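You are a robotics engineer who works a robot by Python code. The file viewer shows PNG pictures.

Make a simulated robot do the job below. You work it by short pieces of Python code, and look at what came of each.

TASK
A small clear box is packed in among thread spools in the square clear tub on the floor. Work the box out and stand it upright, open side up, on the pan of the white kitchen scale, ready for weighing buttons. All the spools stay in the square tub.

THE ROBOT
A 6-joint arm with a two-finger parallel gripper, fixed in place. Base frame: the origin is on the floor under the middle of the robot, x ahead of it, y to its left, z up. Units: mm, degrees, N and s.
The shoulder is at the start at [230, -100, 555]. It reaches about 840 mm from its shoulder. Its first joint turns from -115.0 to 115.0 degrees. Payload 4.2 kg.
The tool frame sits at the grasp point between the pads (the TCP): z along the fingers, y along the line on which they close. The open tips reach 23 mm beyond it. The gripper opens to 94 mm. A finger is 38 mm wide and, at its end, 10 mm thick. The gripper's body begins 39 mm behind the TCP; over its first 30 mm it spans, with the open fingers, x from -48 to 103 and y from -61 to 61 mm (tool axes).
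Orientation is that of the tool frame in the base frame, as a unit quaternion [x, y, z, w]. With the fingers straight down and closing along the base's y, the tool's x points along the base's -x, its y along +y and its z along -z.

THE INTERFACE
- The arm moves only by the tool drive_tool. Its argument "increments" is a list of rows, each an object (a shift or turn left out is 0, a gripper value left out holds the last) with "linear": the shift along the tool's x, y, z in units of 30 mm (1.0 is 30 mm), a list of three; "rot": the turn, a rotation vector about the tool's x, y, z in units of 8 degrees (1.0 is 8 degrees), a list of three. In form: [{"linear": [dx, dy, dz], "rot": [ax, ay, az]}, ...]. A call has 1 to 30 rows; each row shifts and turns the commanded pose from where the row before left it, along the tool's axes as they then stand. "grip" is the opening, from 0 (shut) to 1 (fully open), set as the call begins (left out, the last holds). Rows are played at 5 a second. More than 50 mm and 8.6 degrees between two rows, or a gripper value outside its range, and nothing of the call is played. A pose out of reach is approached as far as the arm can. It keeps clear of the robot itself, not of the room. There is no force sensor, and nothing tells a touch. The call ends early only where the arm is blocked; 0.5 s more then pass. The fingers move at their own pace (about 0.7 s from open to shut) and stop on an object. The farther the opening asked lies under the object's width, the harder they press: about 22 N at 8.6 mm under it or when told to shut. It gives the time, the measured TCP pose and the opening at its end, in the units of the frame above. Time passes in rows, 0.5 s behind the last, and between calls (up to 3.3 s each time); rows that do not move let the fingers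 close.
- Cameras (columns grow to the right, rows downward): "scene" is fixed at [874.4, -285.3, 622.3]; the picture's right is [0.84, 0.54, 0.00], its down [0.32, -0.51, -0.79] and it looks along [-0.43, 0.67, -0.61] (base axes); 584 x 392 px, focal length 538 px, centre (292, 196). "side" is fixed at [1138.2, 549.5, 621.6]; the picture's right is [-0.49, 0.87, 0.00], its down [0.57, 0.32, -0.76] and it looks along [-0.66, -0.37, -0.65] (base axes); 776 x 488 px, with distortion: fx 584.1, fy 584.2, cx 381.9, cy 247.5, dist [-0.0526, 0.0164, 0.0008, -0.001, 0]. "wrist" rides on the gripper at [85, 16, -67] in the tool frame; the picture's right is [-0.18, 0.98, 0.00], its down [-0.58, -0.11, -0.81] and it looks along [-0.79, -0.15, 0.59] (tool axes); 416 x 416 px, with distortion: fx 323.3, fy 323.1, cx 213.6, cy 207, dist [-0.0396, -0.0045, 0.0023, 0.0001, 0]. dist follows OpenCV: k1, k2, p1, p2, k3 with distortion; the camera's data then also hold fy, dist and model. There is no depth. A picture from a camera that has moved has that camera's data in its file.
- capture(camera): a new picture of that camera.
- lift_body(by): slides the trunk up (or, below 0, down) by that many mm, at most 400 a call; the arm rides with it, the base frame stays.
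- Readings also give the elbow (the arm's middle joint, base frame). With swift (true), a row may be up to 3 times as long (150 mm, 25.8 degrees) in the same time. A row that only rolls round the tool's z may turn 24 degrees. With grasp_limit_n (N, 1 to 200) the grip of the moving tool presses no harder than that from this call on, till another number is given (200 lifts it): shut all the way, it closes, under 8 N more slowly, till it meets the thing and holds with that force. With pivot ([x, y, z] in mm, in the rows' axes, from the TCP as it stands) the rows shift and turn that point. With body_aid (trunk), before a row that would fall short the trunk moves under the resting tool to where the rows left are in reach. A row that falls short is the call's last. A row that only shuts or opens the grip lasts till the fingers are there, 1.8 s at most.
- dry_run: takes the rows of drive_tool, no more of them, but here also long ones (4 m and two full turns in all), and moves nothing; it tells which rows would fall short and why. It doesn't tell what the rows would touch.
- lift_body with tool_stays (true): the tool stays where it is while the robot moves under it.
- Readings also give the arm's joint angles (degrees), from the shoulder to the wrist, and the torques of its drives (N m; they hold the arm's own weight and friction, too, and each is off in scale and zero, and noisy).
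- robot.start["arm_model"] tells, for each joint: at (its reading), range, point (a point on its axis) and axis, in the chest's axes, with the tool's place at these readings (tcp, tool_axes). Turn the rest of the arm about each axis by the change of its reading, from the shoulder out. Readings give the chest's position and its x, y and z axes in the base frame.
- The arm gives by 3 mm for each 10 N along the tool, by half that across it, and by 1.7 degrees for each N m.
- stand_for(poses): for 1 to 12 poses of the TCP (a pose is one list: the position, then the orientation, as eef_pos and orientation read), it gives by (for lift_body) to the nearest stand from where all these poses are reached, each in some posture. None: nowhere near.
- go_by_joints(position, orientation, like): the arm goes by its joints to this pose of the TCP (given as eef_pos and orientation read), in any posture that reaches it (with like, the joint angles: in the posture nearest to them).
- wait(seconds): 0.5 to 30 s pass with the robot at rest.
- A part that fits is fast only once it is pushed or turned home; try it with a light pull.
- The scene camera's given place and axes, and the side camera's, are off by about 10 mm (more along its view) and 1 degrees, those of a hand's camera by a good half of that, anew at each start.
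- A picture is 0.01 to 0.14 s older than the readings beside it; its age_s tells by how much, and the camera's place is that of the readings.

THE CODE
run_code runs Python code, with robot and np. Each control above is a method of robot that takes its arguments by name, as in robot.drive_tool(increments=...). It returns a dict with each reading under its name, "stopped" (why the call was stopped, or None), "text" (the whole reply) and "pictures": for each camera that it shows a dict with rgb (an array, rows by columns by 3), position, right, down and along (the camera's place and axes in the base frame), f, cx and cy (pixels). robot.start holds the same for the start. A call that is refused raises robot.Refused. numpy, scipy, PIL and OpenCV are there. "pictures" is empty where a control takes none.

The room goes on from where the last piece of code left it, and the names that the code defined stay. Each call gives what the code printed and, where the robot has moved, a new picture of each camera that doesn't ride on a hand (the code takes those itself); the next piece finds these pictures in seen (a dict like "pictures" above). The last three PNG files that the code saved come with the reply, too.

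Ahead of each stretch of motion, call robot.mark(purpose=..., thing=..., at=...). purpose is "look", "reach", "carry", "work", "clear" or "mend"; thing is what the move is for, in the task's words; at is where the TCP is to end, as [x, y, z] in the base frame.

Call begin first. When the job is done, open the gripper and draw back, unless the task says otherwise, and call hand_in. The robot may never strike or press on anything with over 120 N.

Request:
begin()

```text
The code runs in /workdir/runs/start0.
t: 0.0
eef_pos: [425.4, 92.2, 252.3]
orientation: [0.0, 1.0, 0.0, 0.0]
gripper_width: 94.0
joint angles: [-44.2, 53.1, 0.0, 138.2, -0.3, -11.0, 44.1]
joint torques: [0.35, -15.5, -0.54, 0.0, 0.02, 0.03, -0.04]
elbow: [446.7, 109.3, 734.1]
trunk travel left (down, up): [-150.0, 840.0]
chest position: [226.1, 0.1, 558.3]
chest axes: [[1.0, 0.0, 0.0077], [0.0, 1.0, 0.0], [-0.0077, 0.0, 1.0]]
at 0 s; pictures: scene, side
```

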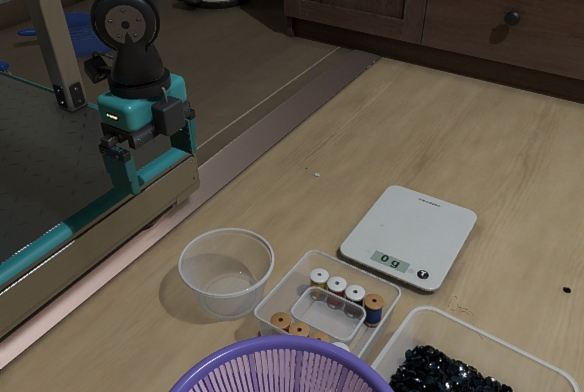

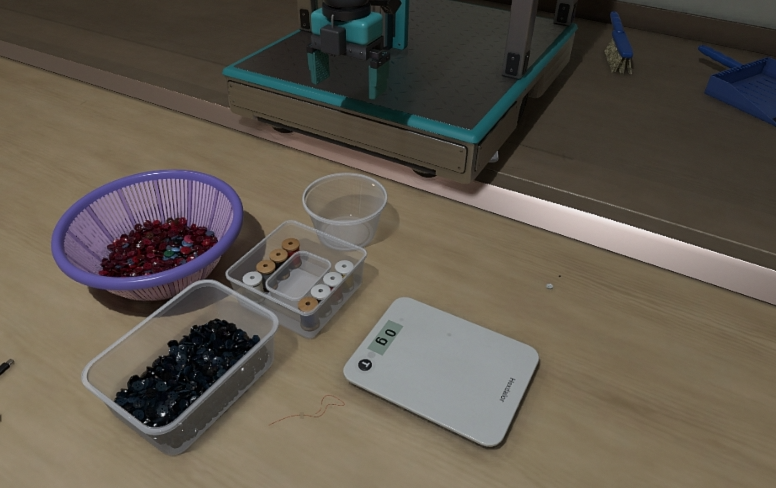

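```python
from PIL import Image
import cv2
print(robot.start.keys())
print(robot.start['text'])
P=robot.start['pictures']
for k,v in P.items():
    print(k,{a:b for a,b in v.items() if a!='rgb'})
print(robot.start['arm_model'])
def crop(img,x0,y0,x1,y1,s,name):
    c=cv2.resize(img[y0:y1,x0:x1],None,fx=s,fy=s,interpolation=cv2.INTER_CUBIC)
    Image.fromarray(c).save(name)
crop(P['scene']['rgb'],240,230,420,380,6,'a.png')
crop(P['side']['rgb'],210,205,390,355,6,'b.png')
w=robot.capture(camera='wrist')
print(w['text'])
Image.fromarray(cv2.resize(w['pictures']['wrist']['rgb'],None,fx=2,fy=2,interpolation=cv2.INTER_CUBIC)).save('c.png')
print({a:b for a,b in w['pictures']['wrist'].items() if a!='rgb'})
```

```text
dict_keys(['stopped', 'text', 't', 'eef_pos', 'orientation', 'gripper_width', 'joint angles', 'joint torques', 'elbow', 'trunk travel left (down, up)', 'chest position', 'chest axes', 'pictures', 'arm_model'])
t: 0.0
eef_pos: [425.4, 92.2, 252.3]
orientation: [0.0, 1.0, 0.0, 0.0]
gripper_width: 94.0
joint angles: [-44.2, 53.1, 0.0, 138.2, -0.3, -11.0, 44.1]
joint torques: [0.35, -15.5, -0.54, 0.0, 0.02, 0.03, -0.04]
elbow: [446.7, 109.3, 734.1]
trunk travel left (down, up): [-150.0, 840.0]
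chest position: [226.1, 0.1, 558.3]
chest axes: [[1.0, 0.0, 0.0077], [0.0, 1.0, 0.0], [-0.0077, 0.0, 1.0]]
scene {'position': array([ 874.4, -285.3,  622.3]), 'right': array([0.8447, 0.5353, 0.    ]), 'down': array([ 0.3248, -0.5126, -0.7948]), 'along': array([-0.4254,  0.6714, -0.6069]), 'f': 538.5, 'cx': 292.0, 'cy': 196.0, 'age_s': 0.086}
wrist {'position': array([342.3, 108.1, 320.4]), 'right': array([ 0.1842,  0.9829, -0.001 ]), 'down': array([ 0.5799, -0.1079,  0.8076]), 'along': array([ 0.7936, -0.1493, -0.5898]), 'f': 323.3, 'cx': 213.6, 'cy': 207.0, 'fy': 323.1, 'dist': array([-0.0396, -0.0045,  0.0023,  0.0001,  0.    ]), 'model': 'radial', 'age_s': 0.044}
side {'position': array([1138.2,  549.5,  621.6]), 'right': array([-0.4873,  0.8732,  0.    ]), 'down': array([ 0.569 ,  0.3175, -0.7586]), 'along': array([-0.6624, -0.3696, -0.6516]), 'f': 584.1, 'cx': 381.9, 'cy': 247.5, 'fy': 584.2, 'dist': array([-0.0526,  0.0164,  0.0008, -0.001 ,  0.    ]), 'model': 'radial', 'age_s': 0.12}
{'at': [-44.16, 53.08, 0.0, 138.18, -0.28, -10.99, 44.1], 'range': [[-112.0, 112.0], [-18.0, 155.0], [0.0, 0.0], [2.0, 147.0], [-84.0, 84.0], [-115.0, 115.0], [-172.0, 172.0]], 'point': [[3.5, -100.0, -103.8], [4.3, -100.0, -3.8], [64.9, -41.6, 58.8], [222.0, 110.1, 175.5], [213.1, 103.2, -61.2], [201.6, 93.1, -135.7], [200.6, 93.1, -205.7]], 'axis': [[-0.0077, 0.0, -1.0], [-0.6966, 0.7174, 0.0054], [0.0, 0.0, 0.0], [-0.6966, 0.7174, 0.0054], [-0.7021, -0.6832, 0.2006], [-0.6959, 0.7181, 0.0102], [-0.0144, 0.0003, -0.9999]], 'slides': [False, False, False, False, False, False, False], 'tcp': [199.0, 93.1, -312.7], 'tool_axes': [[-0.9999, 0.0, 0.0144], [0.0, 1.0, 0.0003], [-0.0144, 0.0003, -0.9999]]}
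taken
{'position': array([342.3, 108.1, 320.4]), 'right': array([ 0.1842,  0.9829, -0.001 ]), 'down': array([ 0.5799, -0.1079,  0.8076]), 'along': array([ 0.7936, -0.1493, -0.5898]), 'f': 323.3, 'cx': 213.6, 'cy': 207.0, 'fy': 323.1, 'dist': array([-0.0396, -0.0045,  0.0023,  0.0001,  0.    ]), 'model': 'radial', 'age_s': 0.044}
at 0 s; pictures: a.png, b.png, c.png
```

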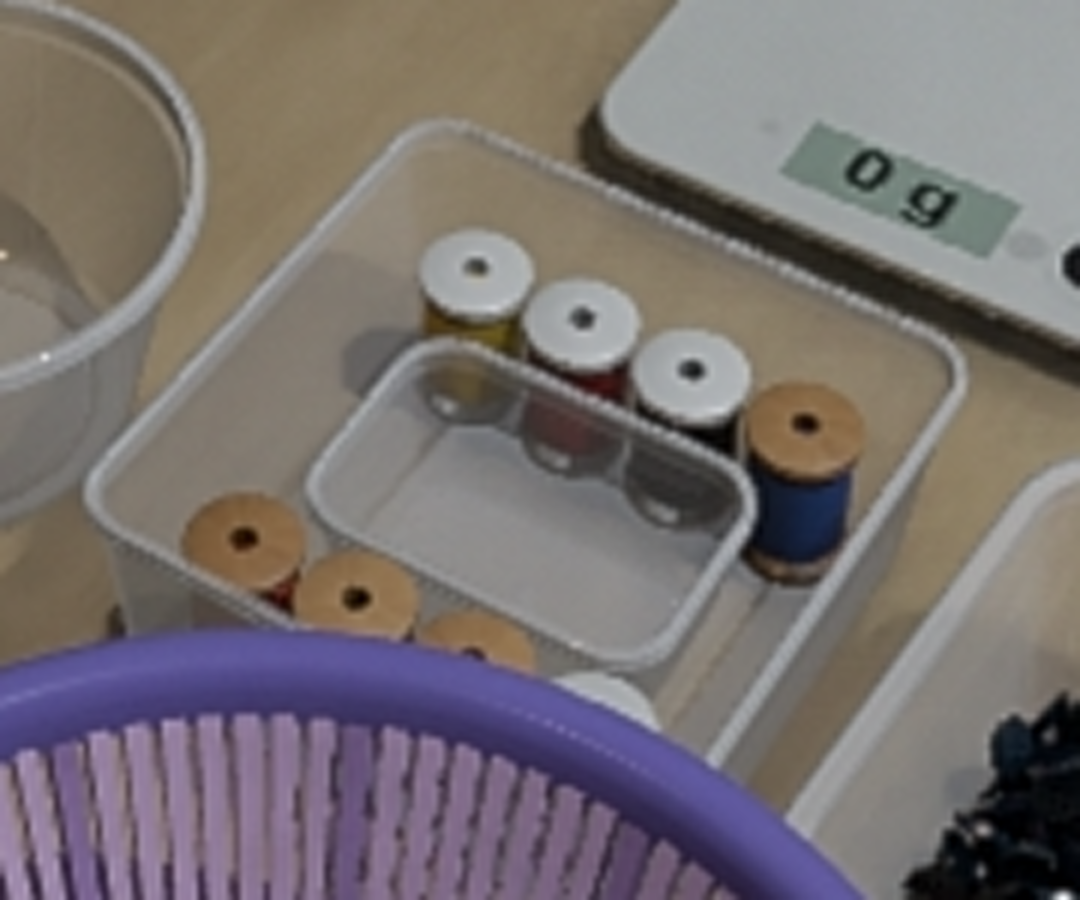

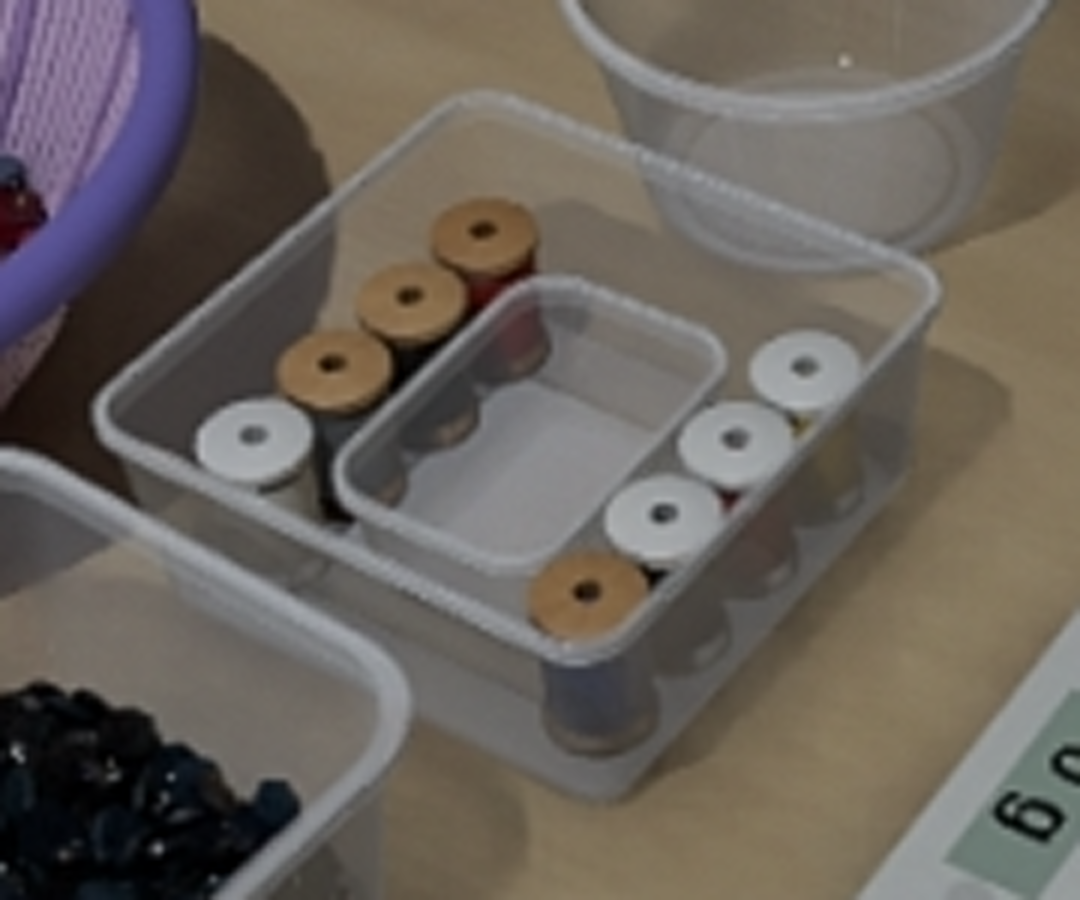

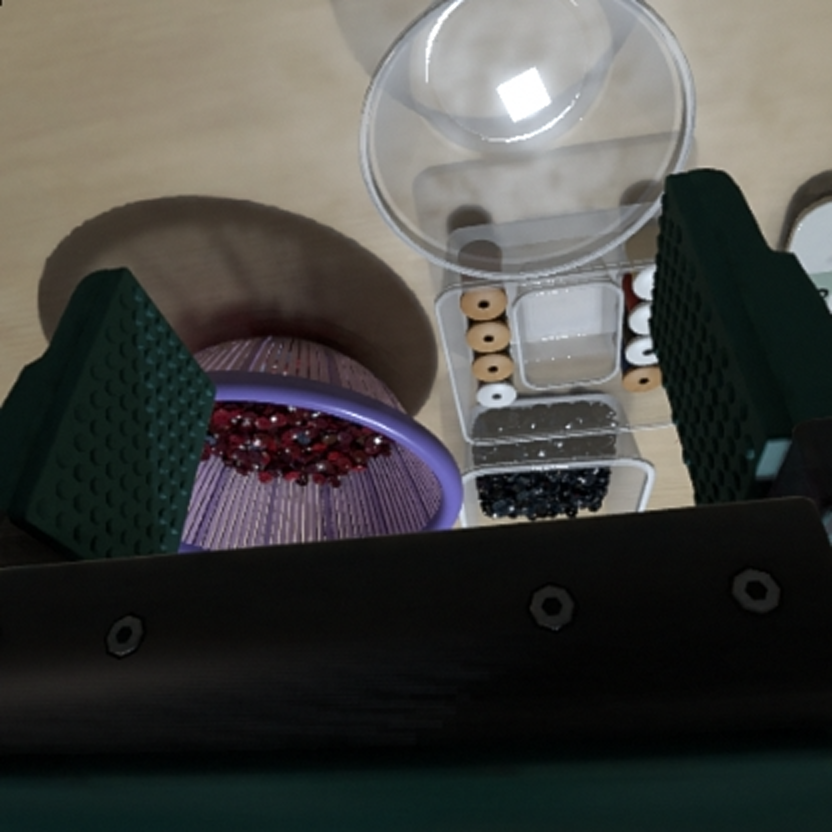

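```python
from scipy.spatial.transform import Rotation as Rot
from scipy.optimize import least_squares
def Kd(c):
    K=np.array([[c['f'],0,c['cx']],[0,c.get('fy',c['f']),c['cy']],[0,0,1.]])
    return K,np.array(c.get('dist',np.zeros(5)),float)
def RR(c):
    R=np.array([c['right'],c['down'],c['along']],float)
    u,s,vt=np.linalg.svd(R); return u@vt
def ray(c,uv):
    K,d=Kd(c)
    p=cv2.undistortPoints(np.array([[uv]],float),K,d)[0,0]
    v=RR(c).T@np.array([p[0],p[1],1]); return np.array(c['position'],float),v/np.linalg.norm(v)
def proj(c,X):
    K,d=Kd(c); R=RR(c)
    X=np.atleast_2d(np.array(X,float))
    Y=(X-c['position'])@R.T
    return cv2.projectPoints(Y,np.zeros(3),np.zeros(3),K,d)[0][:,0]
def tri(obs):
    A=np.zeros((3,3));b=np.zeros(3);rs=[]
    for c,uv in obs:
        o,v=ray(c,uv);M=np.eye(3)-np.outer(v,v);A+=M;b+=M@o;rs.append((o,M))
    X=np.linalg.solve(A,b)
    return X,[round(float(np.linalg.norm(M@(X-o))),1) for o,M in rs]
def onz(c,uv,z):
    o,v=ray(c,uv);return o+v*(z-o[2])/v[2]
def un(u,v,x0,y0,s): return (x0+(u+.5)/s-.5,y0+(v+.5)/s-.5)
sc=P['scene'];sd=P['side'];w0=w['pictures']['wrist']
S={'W1':(477,266),'W2':(583,317),'W3':(691,369),'O4':(805,423),'A':(244,538),'B':(356,597),'C':(475,655)}
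D={'W1':(804,367),'W2':(735,439),'W3':(664,513),'O4':(587,591),'A':(482,230),'B':(409,296),'C':(332,364),'D':(253,435)}
W={'A':(484,304),'B':(488,338),'C':(493,369),'D':(496,396),'O4':(642,380)}
np.set_printoptions(precision=1,suppress=True)
for k in D:
    obs=[(sd,un(*D[k],210,205,6))]
    if k in S: obs.append((sc,un(*S[k],240,230,6))); print(k,'2',*tri(obs))
    if k in W: obs.append((w0,un(*W[k],0,0,2))); print(k,'3',*tri(obs))
crop(sc['rgb'],325,170,495,305,6,'a.png')
crop(sd['rgb'],330,285,550,460,5,'b.png')
crop(w0['rgb'],200,100,360,240,6,'c.png')
```

```text
W1 2 [617.4 199.7  56.3] [6.1, 6.1]
W2 2 [646.8 198.9  56.2] [5.9, 5.9]
W3 2 [675.8 198.2  56.2] [5.6, 5.6]
O4 2 [705.4 197.3  56.5] [5.4, 5.4]
O4 3 [701.7 193.6  50.2] [4.5, 9.8, 7.7]
A 2 [614.1 101.5  55.3] [5.0, 5.0]
A 3 [610.1  97.3  50.8] [4.8, 8.6, 7.0]
B 2 [643.7 100.9  55.5] [5.0, 5.0]
B 3 [639.7  96.6  50.7] [4.7, 8.8, 7.3]
C 2 [673.7 100.7  56.6] [5.0, 5.0]
C 3 [669.7  96.4  51.3] [4.7, 9.0, 7.4]
D 3 [699.5  89.9  44.8] [0.9, 0.9]
at 0 s; pictures: a.png, b.png, c.png
```

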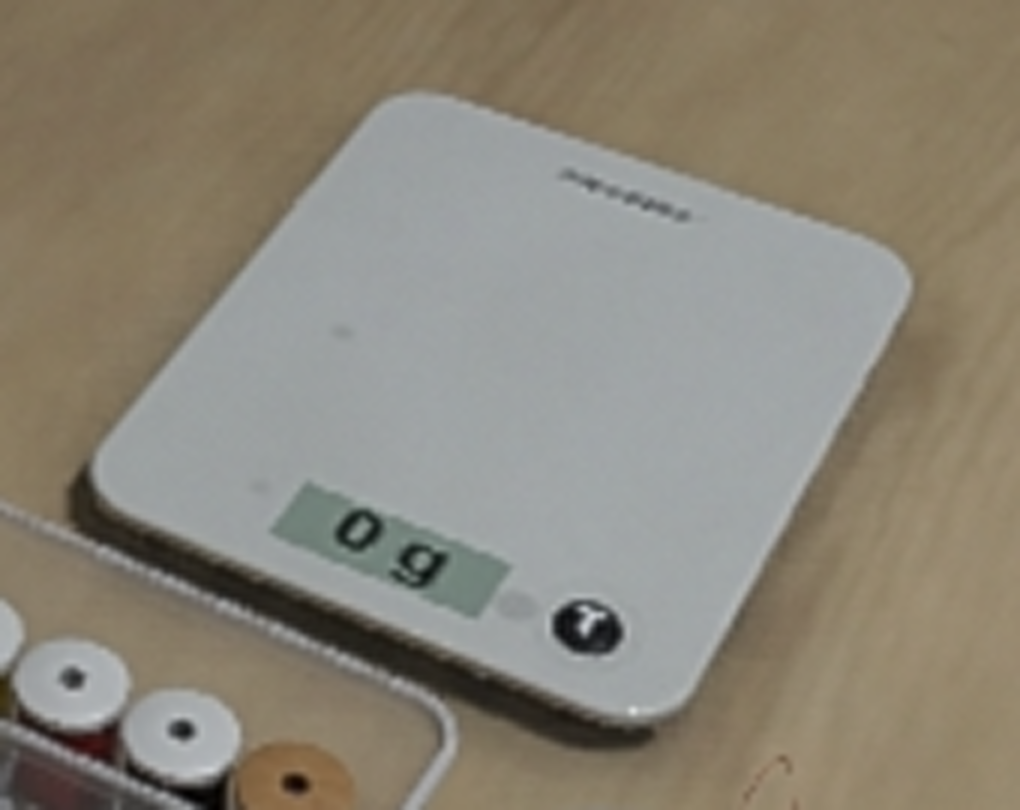

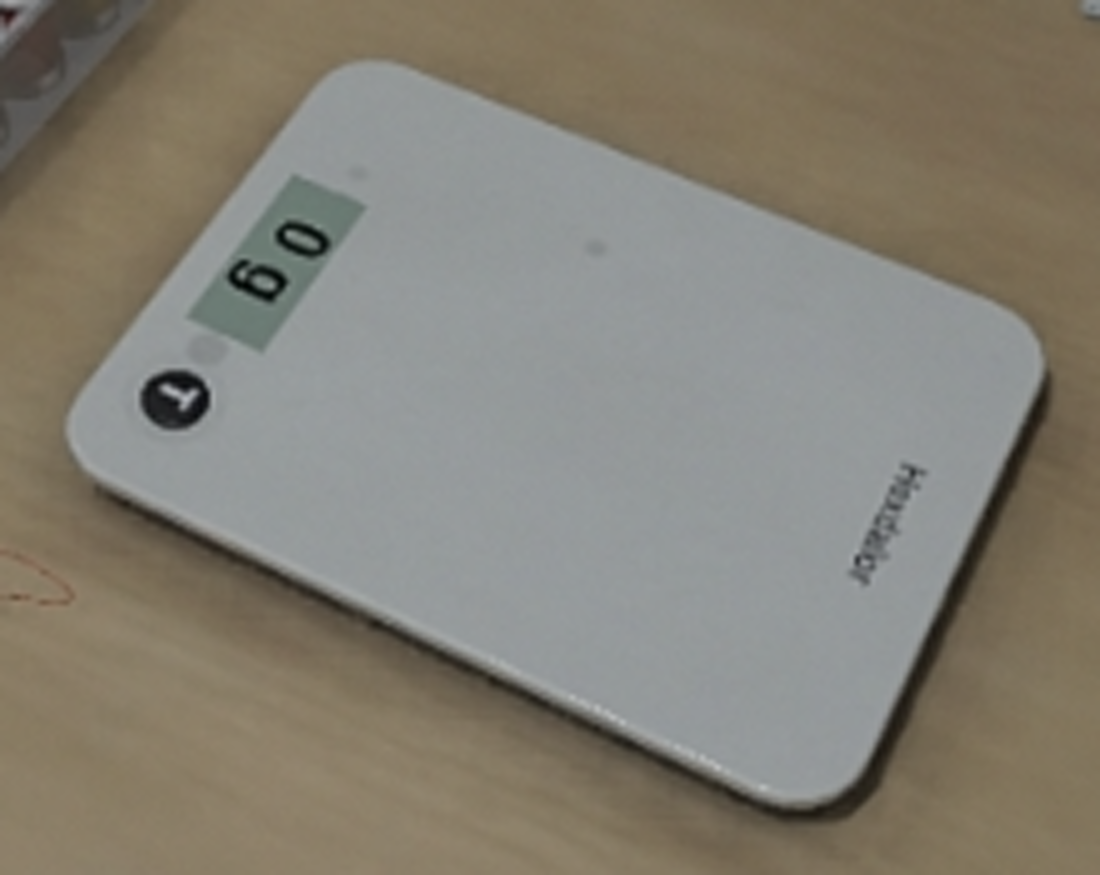

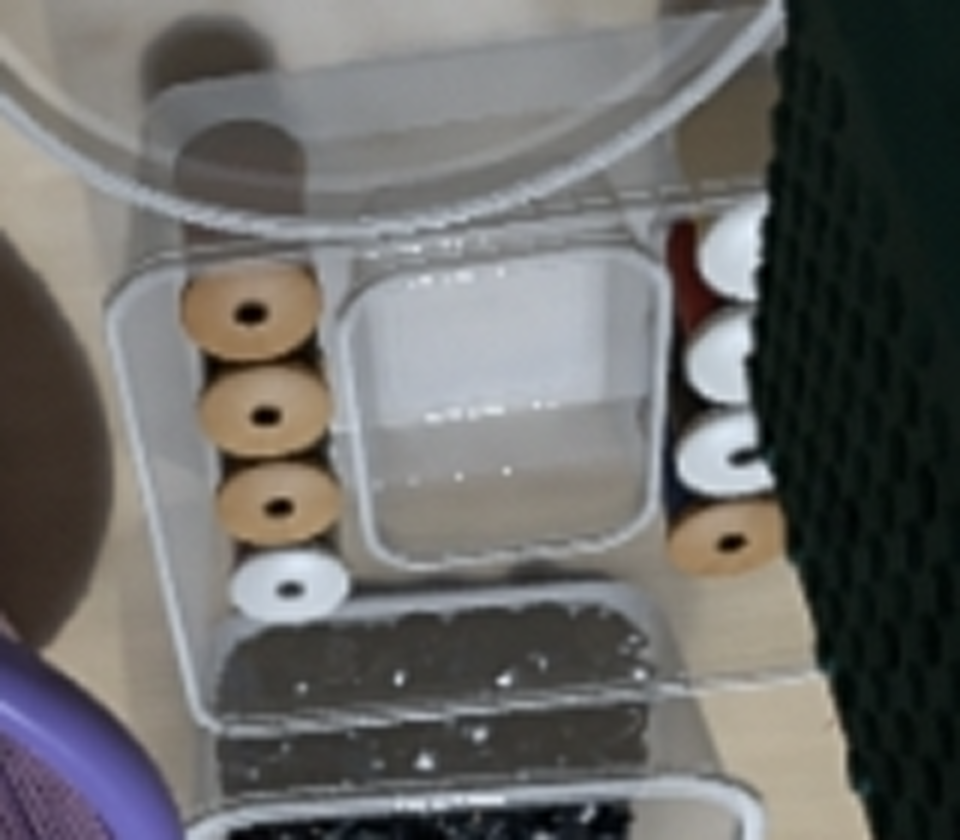

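```python
crop(sc['rgb'],75,60,225,210,6,'a.png')
crop(sd['rgb'],290,0,420,110,8,'b.png')
a=cv2.resize(sc['rgb'][155:195,295:335],None,fx=10,fy=10,interpolation=cv2.INTER_CUBIC)
b=cv2.resize(sd['rgb'][260:300,535:575],None,fx=10,fy=10,interpolation=cv2.INTER_CUBIC)
Image.fromarray(np.hstack([a,b])).save('c.png')
```

```text
at 0 s; pictures: a.png, b.png, c.png
```

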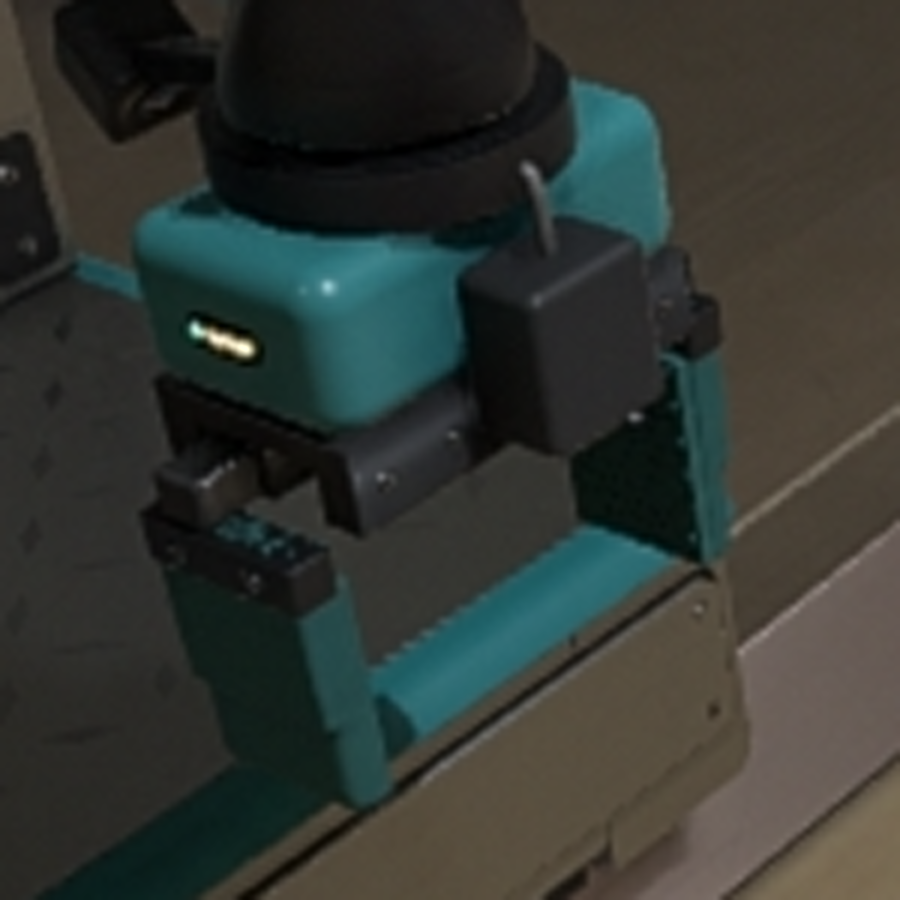

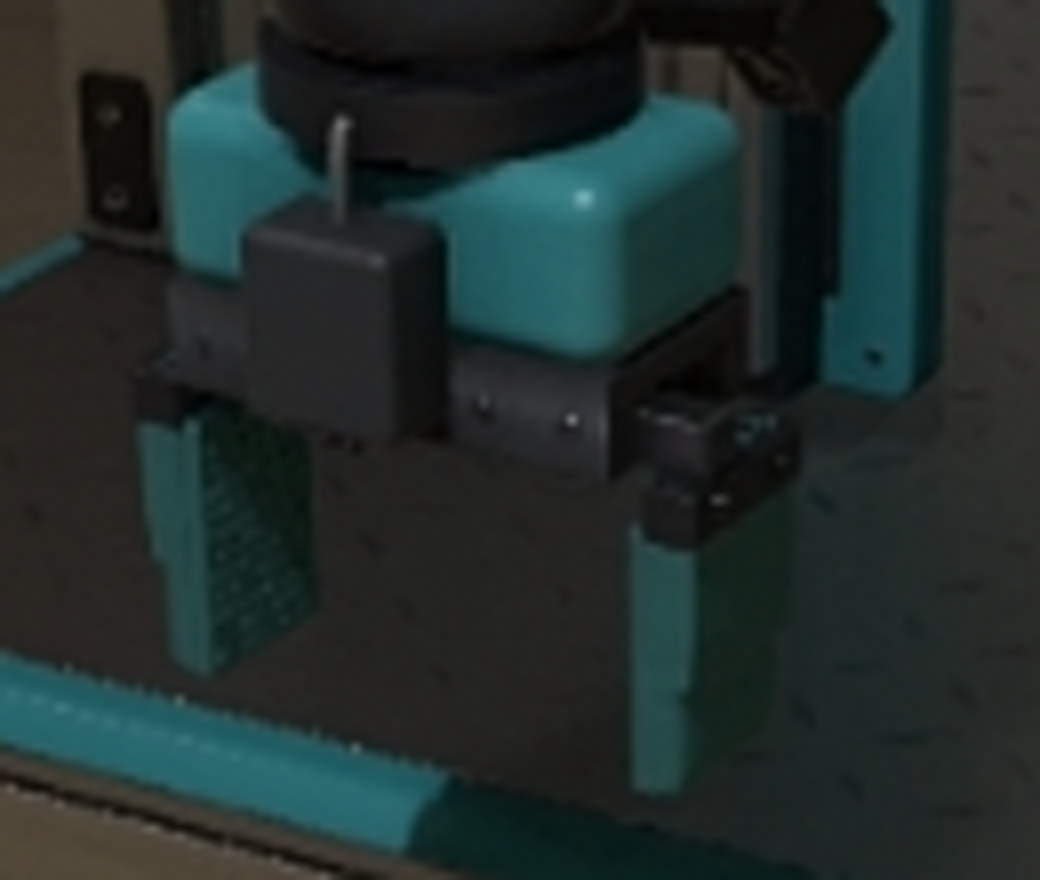

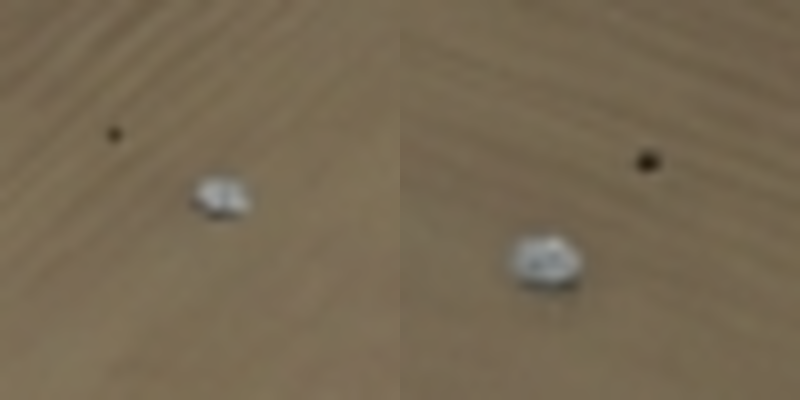

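```python
obs=[] # cam, point, uv, sigma
def add(cam,name,uv,s=0.4): obs.append((cam,name,np.array(uv),s))
for k,v in S.items(): add('sc',k,un(*v,240,230,6))
for k,v in D.items(): add('sd',k,un(*v,210,205,6))
for k,v in {'A':(250,313),'B':(265,414),'C':(278,507),'D':(290,589),'O4':(731,542),'W3':(744,456)}.items(): add('w0',k,un(*v,200,100,6))
for k,v in {'T':(587,627),'d1':(306,483),'d2':(511,565),'d3':(480,618),'d4':(271,531),'s1':(342,331),'s2':(260,487),'s3':(516,605)}.items(): add('sc',k,un(*v,325,170,6),.5)
for k,v in {'T':(175,399),'d1':(367,206),'d2':(262,352),'d3':(187,318),'d4':(295,174),'s1':(596,247),'s2':(358,173),'s3':(207,349)}.items(): add('sd',k,un(*v,330,285,5),.5)
add('sc','f1',un(114,134,295,155,10));add('sd','f1',un(248,161,535,260,10))
add('sc','f2',un(222,195,295,155,10));add('sd','f2',un(147,260,535,260,10))
add('sc','tm',un(367,805,75,60,6),1);add('sc','tp',un(714,562,75,60,6),1)
add('sd','tm',un(192,672,290,0,8),1);add('sd','tp',un(657,795,290,0,8),1)
cams={'sc':sc,'sd':sd,'w0':w0}
def adj(c,p):
    c2=dict(c);R=RR(c)
    R2=Rot.from_rotvec(np.radians(p[3:])).as_matrix()@R
    c2['position']=c['position']+R.T@p[:3];c2['right'],c2['down'],c2['along']=R2
    return c2
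def BA():
    names=sorted({o[1] for o in obs})
    X0=np.array([tri([(cams[c],uv) for c,n,uv,s in obs if n==k])[0] for k in names])
    def unpack(x):
        cp={'sc':x[:6],'sd':x[6:12],'w':x[12:18]}
        C={k:adj(c,cp[k] if k in cp else cp['w']) for k,c in cams.items()}
        return C,dict(zip(names,x[18:].reshape(-1,3)))
    def res(x):
        C,X=unpack(x);r=[]
        for c,n,uv,s in obs: r+=list((proj(C[c],X[n])[0]-uv)/s)
        pr=np.array([5,5,9,.6,.6,.6])
        r+=list(x[:6]/pr)+list(x[6:12]/pr)+list(x[12:18]/(pr*.6))
        r+=list((X['tm']-[444,40.2,229.3])/1.2)+list((X['tp']-[444,144.2,229.3])/1.2)
        r+=[(X['f1'][2]-.5)/1,(X['f2'][2]-2)/1.5]
        z=[X[k][2] for k in ['W1','W2','W3','O4','A','B','C','D']];r+=list((z-np.mean(z))/.7)
        z=[X[k][2] for k in ['T','d1','d2','d3','d4','s1','s2','s3']];r+=list((z-np.mean(z))/.5)
        r+=extra(C,X)
        return np.array(r)
    s=least_squares(res,np.r_[np.zeros(18),X0.ravel()])
    print('cost',s.cost,s.x[:18].reshape(3,6).round(2))
    return (*unpack(s.x),s)
extra=lambda C,X:[]
C,X,sol=BA()
for k in X: print(k,X[k])
# rim fit
def rrect(p,n=400):
    cx,cy,z,L,Wd,r,th=p
    pts=[]
    cs=[(L/2-r,Wd/2-r),(-L/2+r,Wd/2-r),(-L/2+r,-Wd/2+r),(L/2-r,-Wd/2+r)]
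    for i,(a,b) in enumerate(cs):
        for t in np.linspace(i*np.pi/2,(i+1)*np.pi/2,12): pts.append((a+r*np.cos(t),b+r*np.sin(t)))
    pts.append(pts[0]);pts=np.array(pts)
    c,s=np.cos(np.radians(th)),np.sin(np.radians(th))
    return np.c_[cx+c*pts[:,0]-s*pts[:,1],cy+s*pts[:,0]+c*pts[:,1],np.full(len(pts),z)]
def dpoly(q,poly):
    a=poly[:-1];b=poly[1:];d=b-a
    t=np.clip(((q-a)*d).sum(1)/np.maximum((d*d).sum(1),1e-9),0,1)
    e=a+t[:,None]*d-q;n=np.linalg.norm(e,axis=1);i=n.argmin()
    return n[i]*np.sign(d[i,0]*e[i,1]-d[i,1]*e[i,0])
def fitrim(pts,p0,C):
    def res(p):
        R3=rrect(p);r=[]
        for c,uvs in pts.items():
            pl=proj(C[c],R3);r+=[dpoly(np.array(q),pl) for q in uvs]
        return r
    s=least_squares(res,p0);print(s.x,'rms',np.sqrt(np.mean(s.fun**2)));return s.x
boxpts={'sc':[un(*q,240,230,6) for q in [(312,485),(350,425),(400,365),(445,344),(520,370),(620,415),(720,462),(750,505),(715,570),(675,635),(630,664),(560,640),(450,585),(350,535)]],
'sd':[un(*q,210,205,6) for q in [(341,478),(380,425),(450,355),(520,295),(565,282),(630,305),(700,335),(720,362),(680,410),(570,530),(510,565),(440,542),(370,512)]],
'w0':[un(*q,200,100,6) for q in [(345,330),(355,430),(368,520),(420,562),(520,553),(620,535),(655,490),(660,400),(664,290),(620,247),(500,258),(390,275)]]}
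box=fitrim(boxpts,[655,145,40,88,60,12,-1],C)
tubpts={'sc':[un(*q,240,230,6) for q in [(92,495),(180,390),(300,260),(400,150),(445,125),(600,185),(800,275),(930,335),(960,380),(900,480),(800,635),(730,750),(200,578),(130,538)]],
'sd':[un(*q,210,205,6) for q in [(102,415),(200,325),(330,210),(440,115),(485,96),(600,138),(760,200),(900,255),(932,290),(860,380),(740,510),(630,630),(575,655),(450,600),(300,530),(150,458)]],
'w0':[un(*q,200,100,6) for q in [(112,320),(140,480),(185,670),(215,722),(500,705),(780,678),(160,265),(700,195)]]}
tub=fitrim(tubpts,[655,145,70,155,155,12,-1],C)
scalepts={'sc':[un(*q,325,170,6) for q in [(92,465),(200,320),(360,120),(420,91),(600,145),(860,232),(912,285),(830,440),(700,685),(640,715),(400,620),(130,510)]],
'sd':[un(*q,330,285,5) for q in [(66,425),(190,255),(320,85),(375,59),(600,140),(990,297),(1044,360),(960,560),(870,760),(800,800),(450,640),(100,475)]]}
scale=fitrim(scalepts,[660,370,15,160,215,18,0],C)
```

```text
cost 6.441807804193955 [[-0.2  2.6 -4.4  0.7  0.3 -0.4]
 [ 1.6 -0.4 -3.8 -0.2 -0.   0.4]
 [ 2.9 -0.2  1.2  0.1 -0.1 -0.3]]
A [609.8  94.4  47.5]
B [639.5  94.   47.3]
C [669.5  93.6  47.6]
D [699.   92.9  47.5]
O4 [701.3 191.7  47. ]
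T [733.5 301.5  18.2]
W1 [612.4 194.   47.3]
W2 [642.2 193.2  47.2]
W3 [671.5 192.4  47.1]
d1 [649.5 313.   18. ]
d2 [708.4 313.   18. ]
d3 [708.9 290.4  18.2]
d4 [649.6 290.5  18.2]
f1 [422.3 471.3   1.1]
f2 [452.1 464.    1.7]
s1 [631.6 374.6  18. ]
s2 [639.8 305.1  18. ]
s3 [715.  300.1  18. ]
tm [443.8  39.7 229.2]
tp [444.  144.3 228.8]
[656.  143.2  42.   91.7  62.6  14.2   0.2] rms 0.3748856054423535
[656.1 143.5  63.7 150.  149.3  13.4  -1.1] rms 0.491957823154677
[679.1 387.5  17.3 168.4 216.3  16.8   0.4] rms 0.29316404126069057
at 0 s; pictures: none, as the robot has not moved
```

```python
crop(sc['rgb'],165,215,485,392,4,'a.png')
crop(sd['rgb'],40,155,400,460,3,'b.png')
def over(c,polys,x0,y0,x1,y1,s,name,g=1.0):
    im=cv2.resize(c['rgb'][y0:y1,x0:x1],None,fx=s,fy=s,interpolation=cv2.INTER_CUBIC)
    im=np.clip(im.astype(float)*g,0,255).astype(np.uint8)
    for pl,col in polys:
        q=(proj(c,pl)-[x0,y0]+.5)*s-.5
        cv2.polylines(im,[np.round(q*8).astype(np.int32)],False,col,1,cv2.LINE_AA,3)
    Image.fromarray(im).save(name)
over(C['sd'],[],250,235,350,325,11,'c.png',1.6)
```

```text
at 0 s; pictures: a.png, b.png, c.png
```

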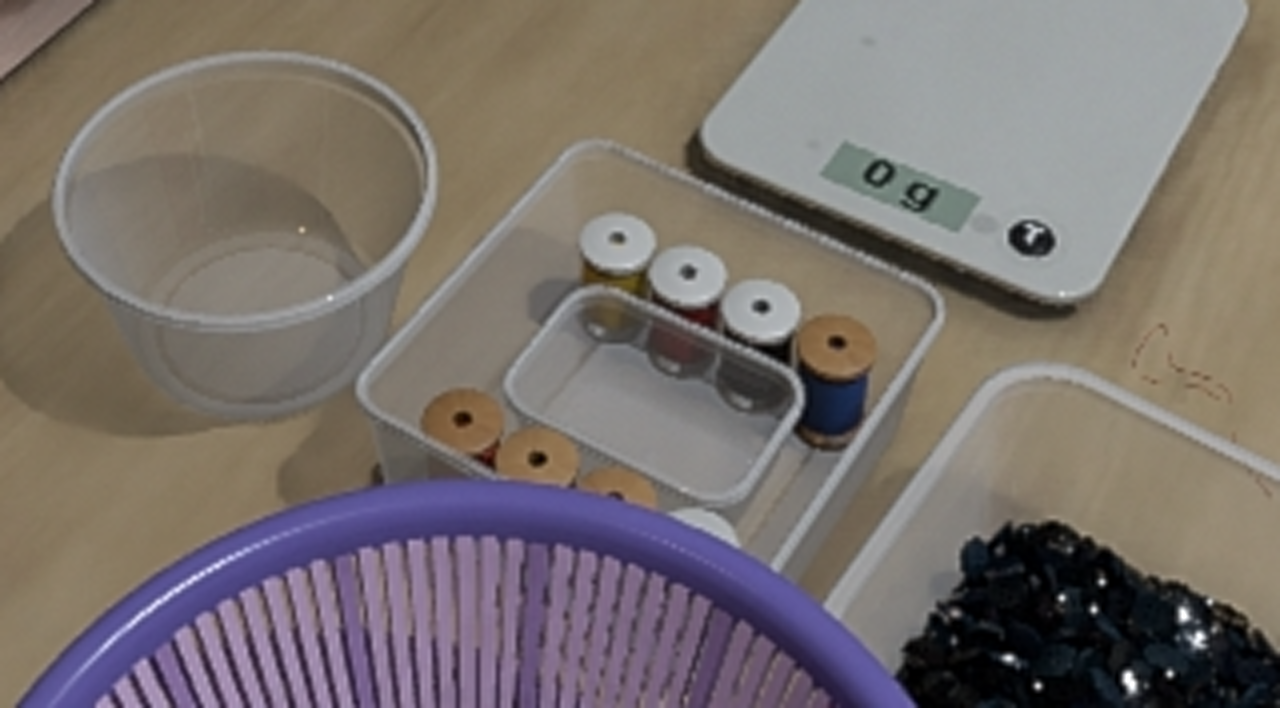

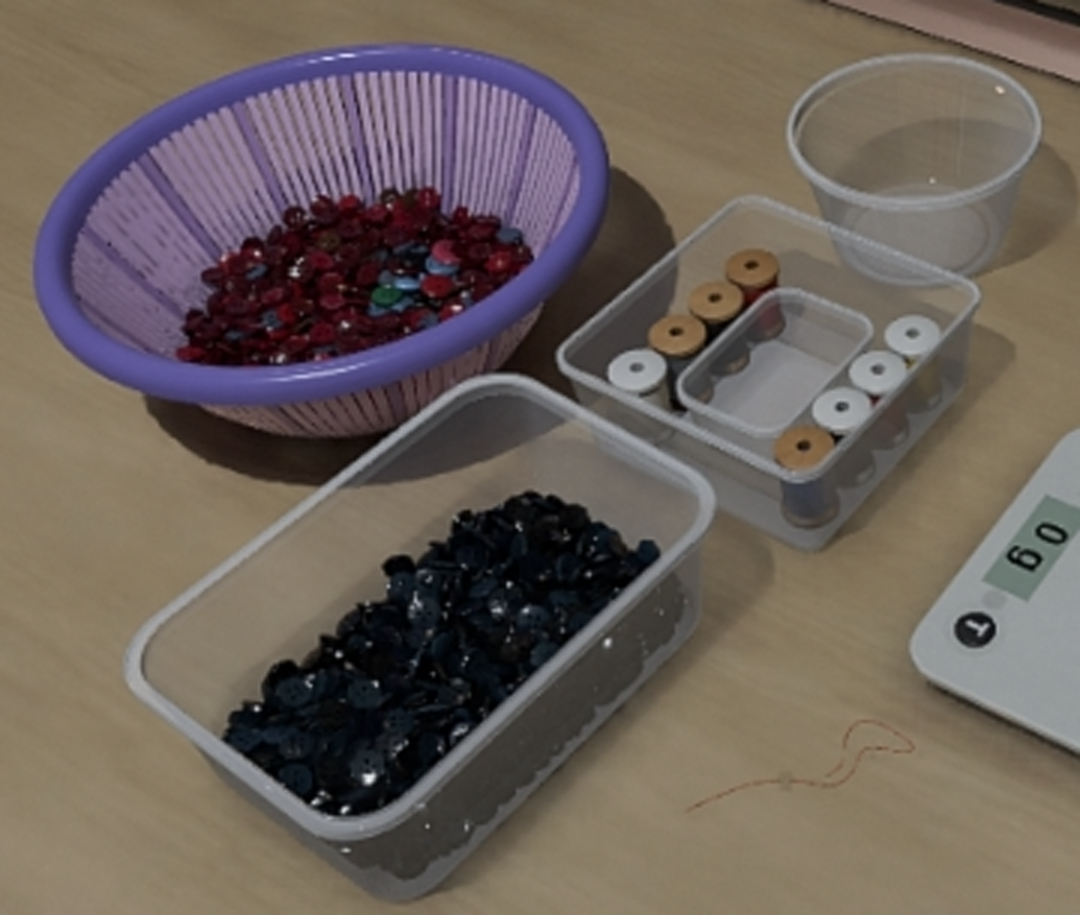

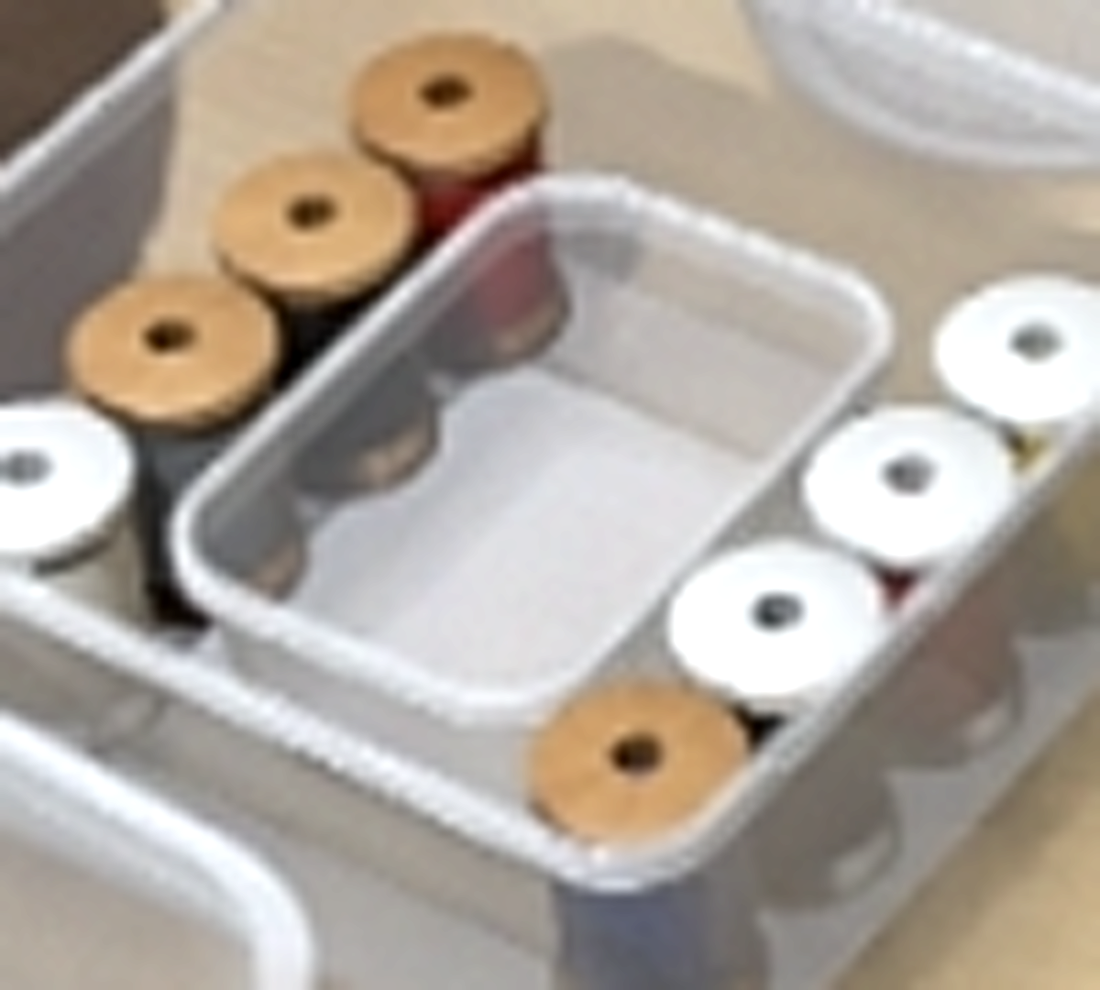

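```python
def fitcirc(pts,p0):
    t=np.linspace(0,2*np.pi,90)
    def res(p):
        R3=np.c_[p[0]+p[3]*np.cos(t),p[1]+p[3]*np.sin(t),np.full(90,p[2])];r=[]
        for c,uvs in pts.items():
            pl=proj(C[c],R3);r+=[dpoly(np.array(q),pl) for q in uvs]
        return r
    s=least_squares(res,p0);print(s.x,np.sqrt(np.mean(s.fun**2)));return s.x
rt=fitcirc({'sc':[un(*q,165,215,4) for q in [(58,205),(130,92),(260,57),(390,100),(432,180),(370,280),(220,322),(110,288)]],'sd':[un(*q,40,155,3) for q in [(792,130),(840,75),(920,58),(1010,82),(1037,125),(990,180),(900,204),(820,180)]]},[510,130,75,60])
co=fitcirc({'sc':[un(*q,165,215,4) for q in [(50,700),(200,575),(470,505),(700,550),(880,700)]],'sd':[un(*q,40,155,3) for q in [(52,270),(150,130),(400,58),(560,105),(592,190),(500,315),(250,385),(110,360)]]},[750,-60,110,120])
bt=fitrim({'sc':[un(*q,165,215,4) for q in [(850,595),(980,405),(1045,372),(1150,410),(1270,470)]],'sd':[un(*q,40,155,3) for q in [(132,670),(280,545),(440,410),(500,383),(600,425),(705,500),(560,660),(400,805),(335,828),(220,750)]]},[860,160,70,200,140,20,0],C)
print('box floor far edge',[onz(C['sd'],un(*q,250,235,11),4) for q in [(550,372),(740,455)]])
print('box floor edge sc',[onz(C['sc'],un(*q,240,230,6),4) for q in [(440,432),(375,512)]])
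print('tub floor edge sd',[onz(C['sd'],un(*q,250,235,11),2) for q in [(650,270),(800,345)]])
print('tub floor sc',[onz(C['sc'],un(*q,240,230,6),2) for q in [(765,595),(690,700)]])
print('tub floor outer',[onz(C['sd'],un(*q,210,205,6),0) for q in [(420,720),(580,795),(680,740),(900,490)]])
bb=box.copy();bb[2]=4;bb[3]-=10;bb[4]-=10;bb[5]-=4
for c,a,n in [('sd',(215,210,385,350,6),'a.png'),('sc',(245,240,410,370,6),'b.png'),('w0',(200,100,360,240,6),'c.png')]:
    over(C[c],[(rrect(box),(255,0,0)),(rrect(bb),(0,255,0)),(rrect(tub),(0,0,255))],*a,n,1.3)
```

```text
[498.  124.   75.6  66.3] 0.5357148232916129
[720.3 -72.5  97.3 128.9] 0.6771785968868343
[858.8 122.1  74.5 202.1 139.2  21.5  -3.4] rms 0.7229252195143716
box floor far edge [array([612.6, 110.4,   4. ]), array([613.4, 143.7,   4. ])]
box floor edge sc [array([612.7, 176.8,   4. ]), array([612.2, 146.8,   4. ])]
tub floor edge sd [array([585.7, 108.8,   2. ]), array([588.3, 136.9,   2. ])]
tub floor sc [array([702.7, 175.9,   2. ]), array([701.2, 139.9,   2. ])]
tub floor outer [array([720.5, 152.2,   0. ]), array([720.7, 198.6,   0. ]), array([694.9, 209.3,   0. ]), array([596.7, 210.8,   0. ])]
at 0 s; pictures: a.png, b.png, c.png
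```

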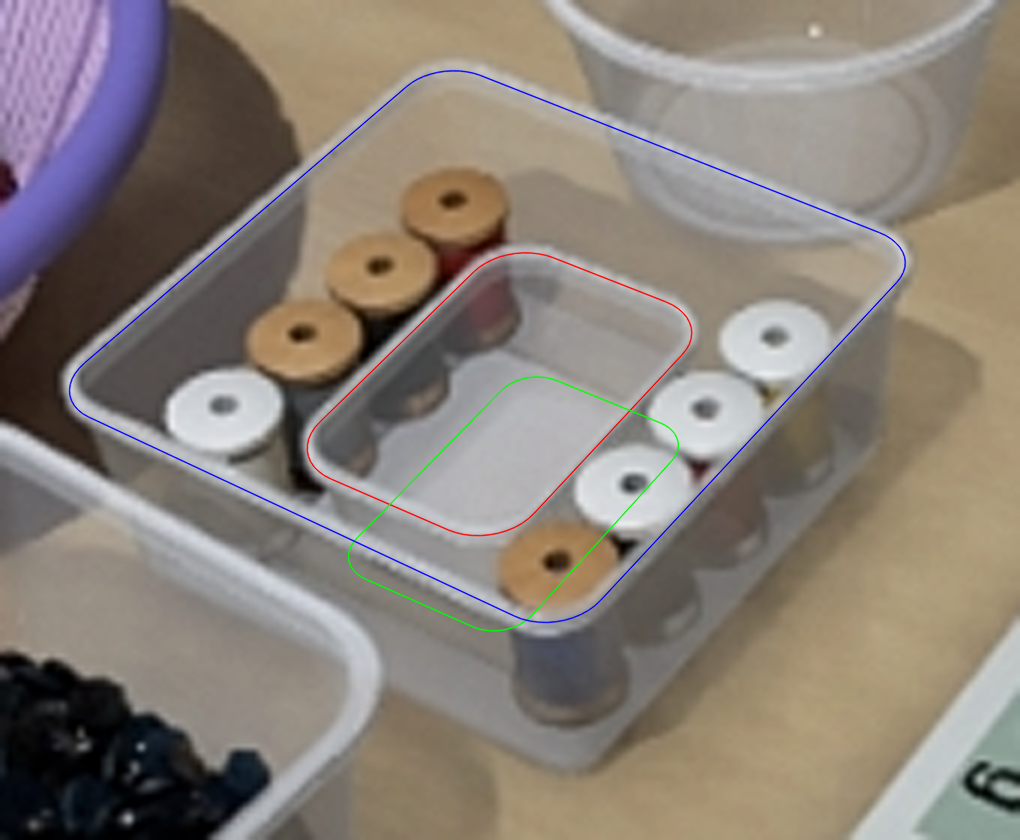

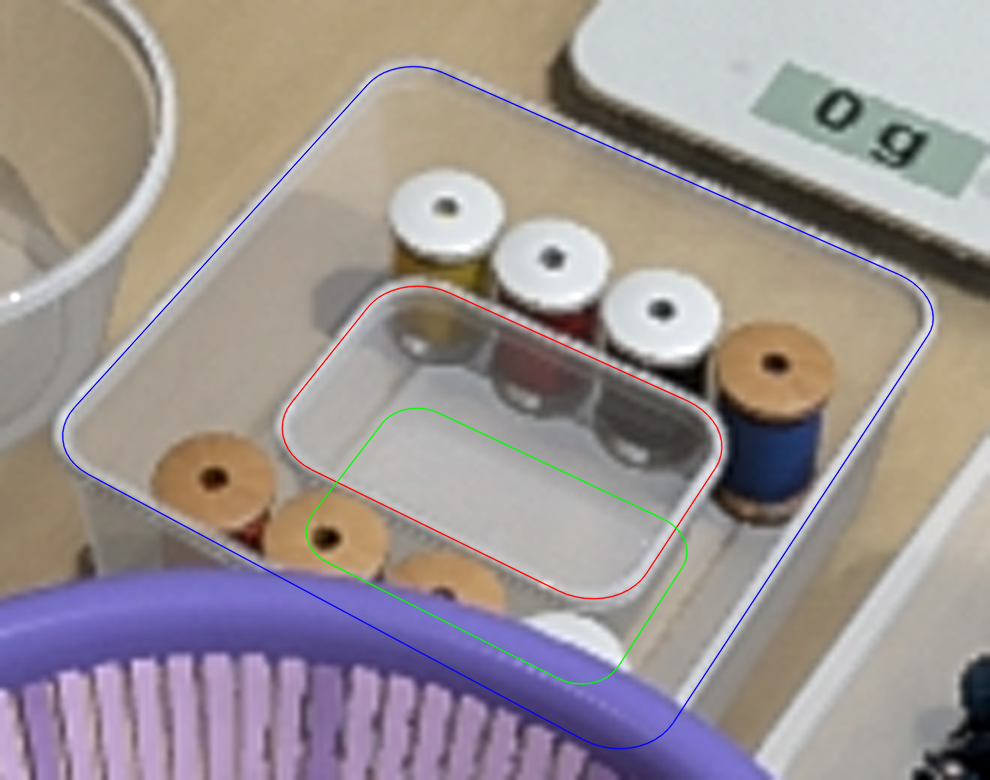

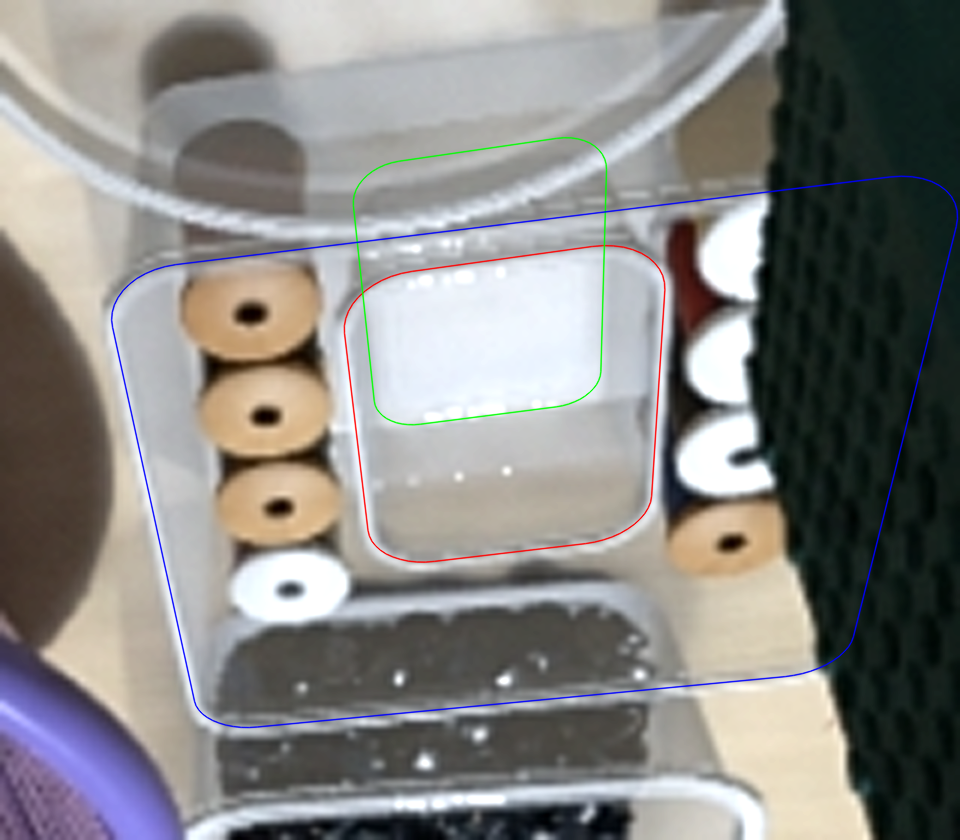

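```python
def ori(yaw,lean):
    # yaw: heading of the closing line (tool y) from base +x; lean: fingers point toward that heading by this angle
    R0=np.array([[0,1,0],[1,0,0],[0,0,-1.]]).T
    return Rot.from_euler('z',yaw,degrees=True)*Rot.from_euler('y',-lean,degrees=True)*Rot.from_matrix(R0)
print(ori(-1,5).as_matrix().round(3).tolist())
def pose(p,R): return list(map(float,p))+list(map(float,R.as_quat()))
for ps in [[pose([609,144,48],ori(-1,5))],[pose([632,388,65],ori(0,5))],[pose([632,388,65],ori(0,5)),pose([609,144,48],ori(-1,5)),pose([632,388,150],ori(0,5)),pose([600,144,260],ori(-1,5))],[pose([645,355,65],ori(45,5))]]:
    print(robot.stand_for(poses=ps)['text'])
def rows_from(p0,R0,path):
    rows=[]
    for p,R in path:
        rows.append({'linear':(R0.inv().apply(np.array(p)-p0)/30).tolist(),'rot':(np.degrees((R0.inv()*R).as_rotvec())/8).tolist()})
        p0,R0=np.array(p,float),R
    return rows
p0=np.array(robot.start['eef_pos']);R0=Rot.from_quat(robot.start['orientation'])
print(robot.dry_run(increments=rows_from(p0,R0,[([600,144,255],ori(-1,5)),([609,144,48],ori(-1,5)),([609,144,130],ori(-1,5)),([632,388,130],ori(0,5)),([632,388,65],ori(0,5))]))['text'])
```

```text
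[[0.017, 0.996, 0.087], [1.0, -0.017, -0.002], [0.0, 0.087, -0.996]]
by: -100.0
by: None
by: None
by: None
would fall short: row 4, 5 (row 4: the arm is stretched; short by 11.0 mm and 0.0 degrees; the last pose is in reach with the trunk moved by -100.0 mm; with body_aid the robot looks for a place from which the rows are in reach)
at 0 s; pictures: scene, side
```

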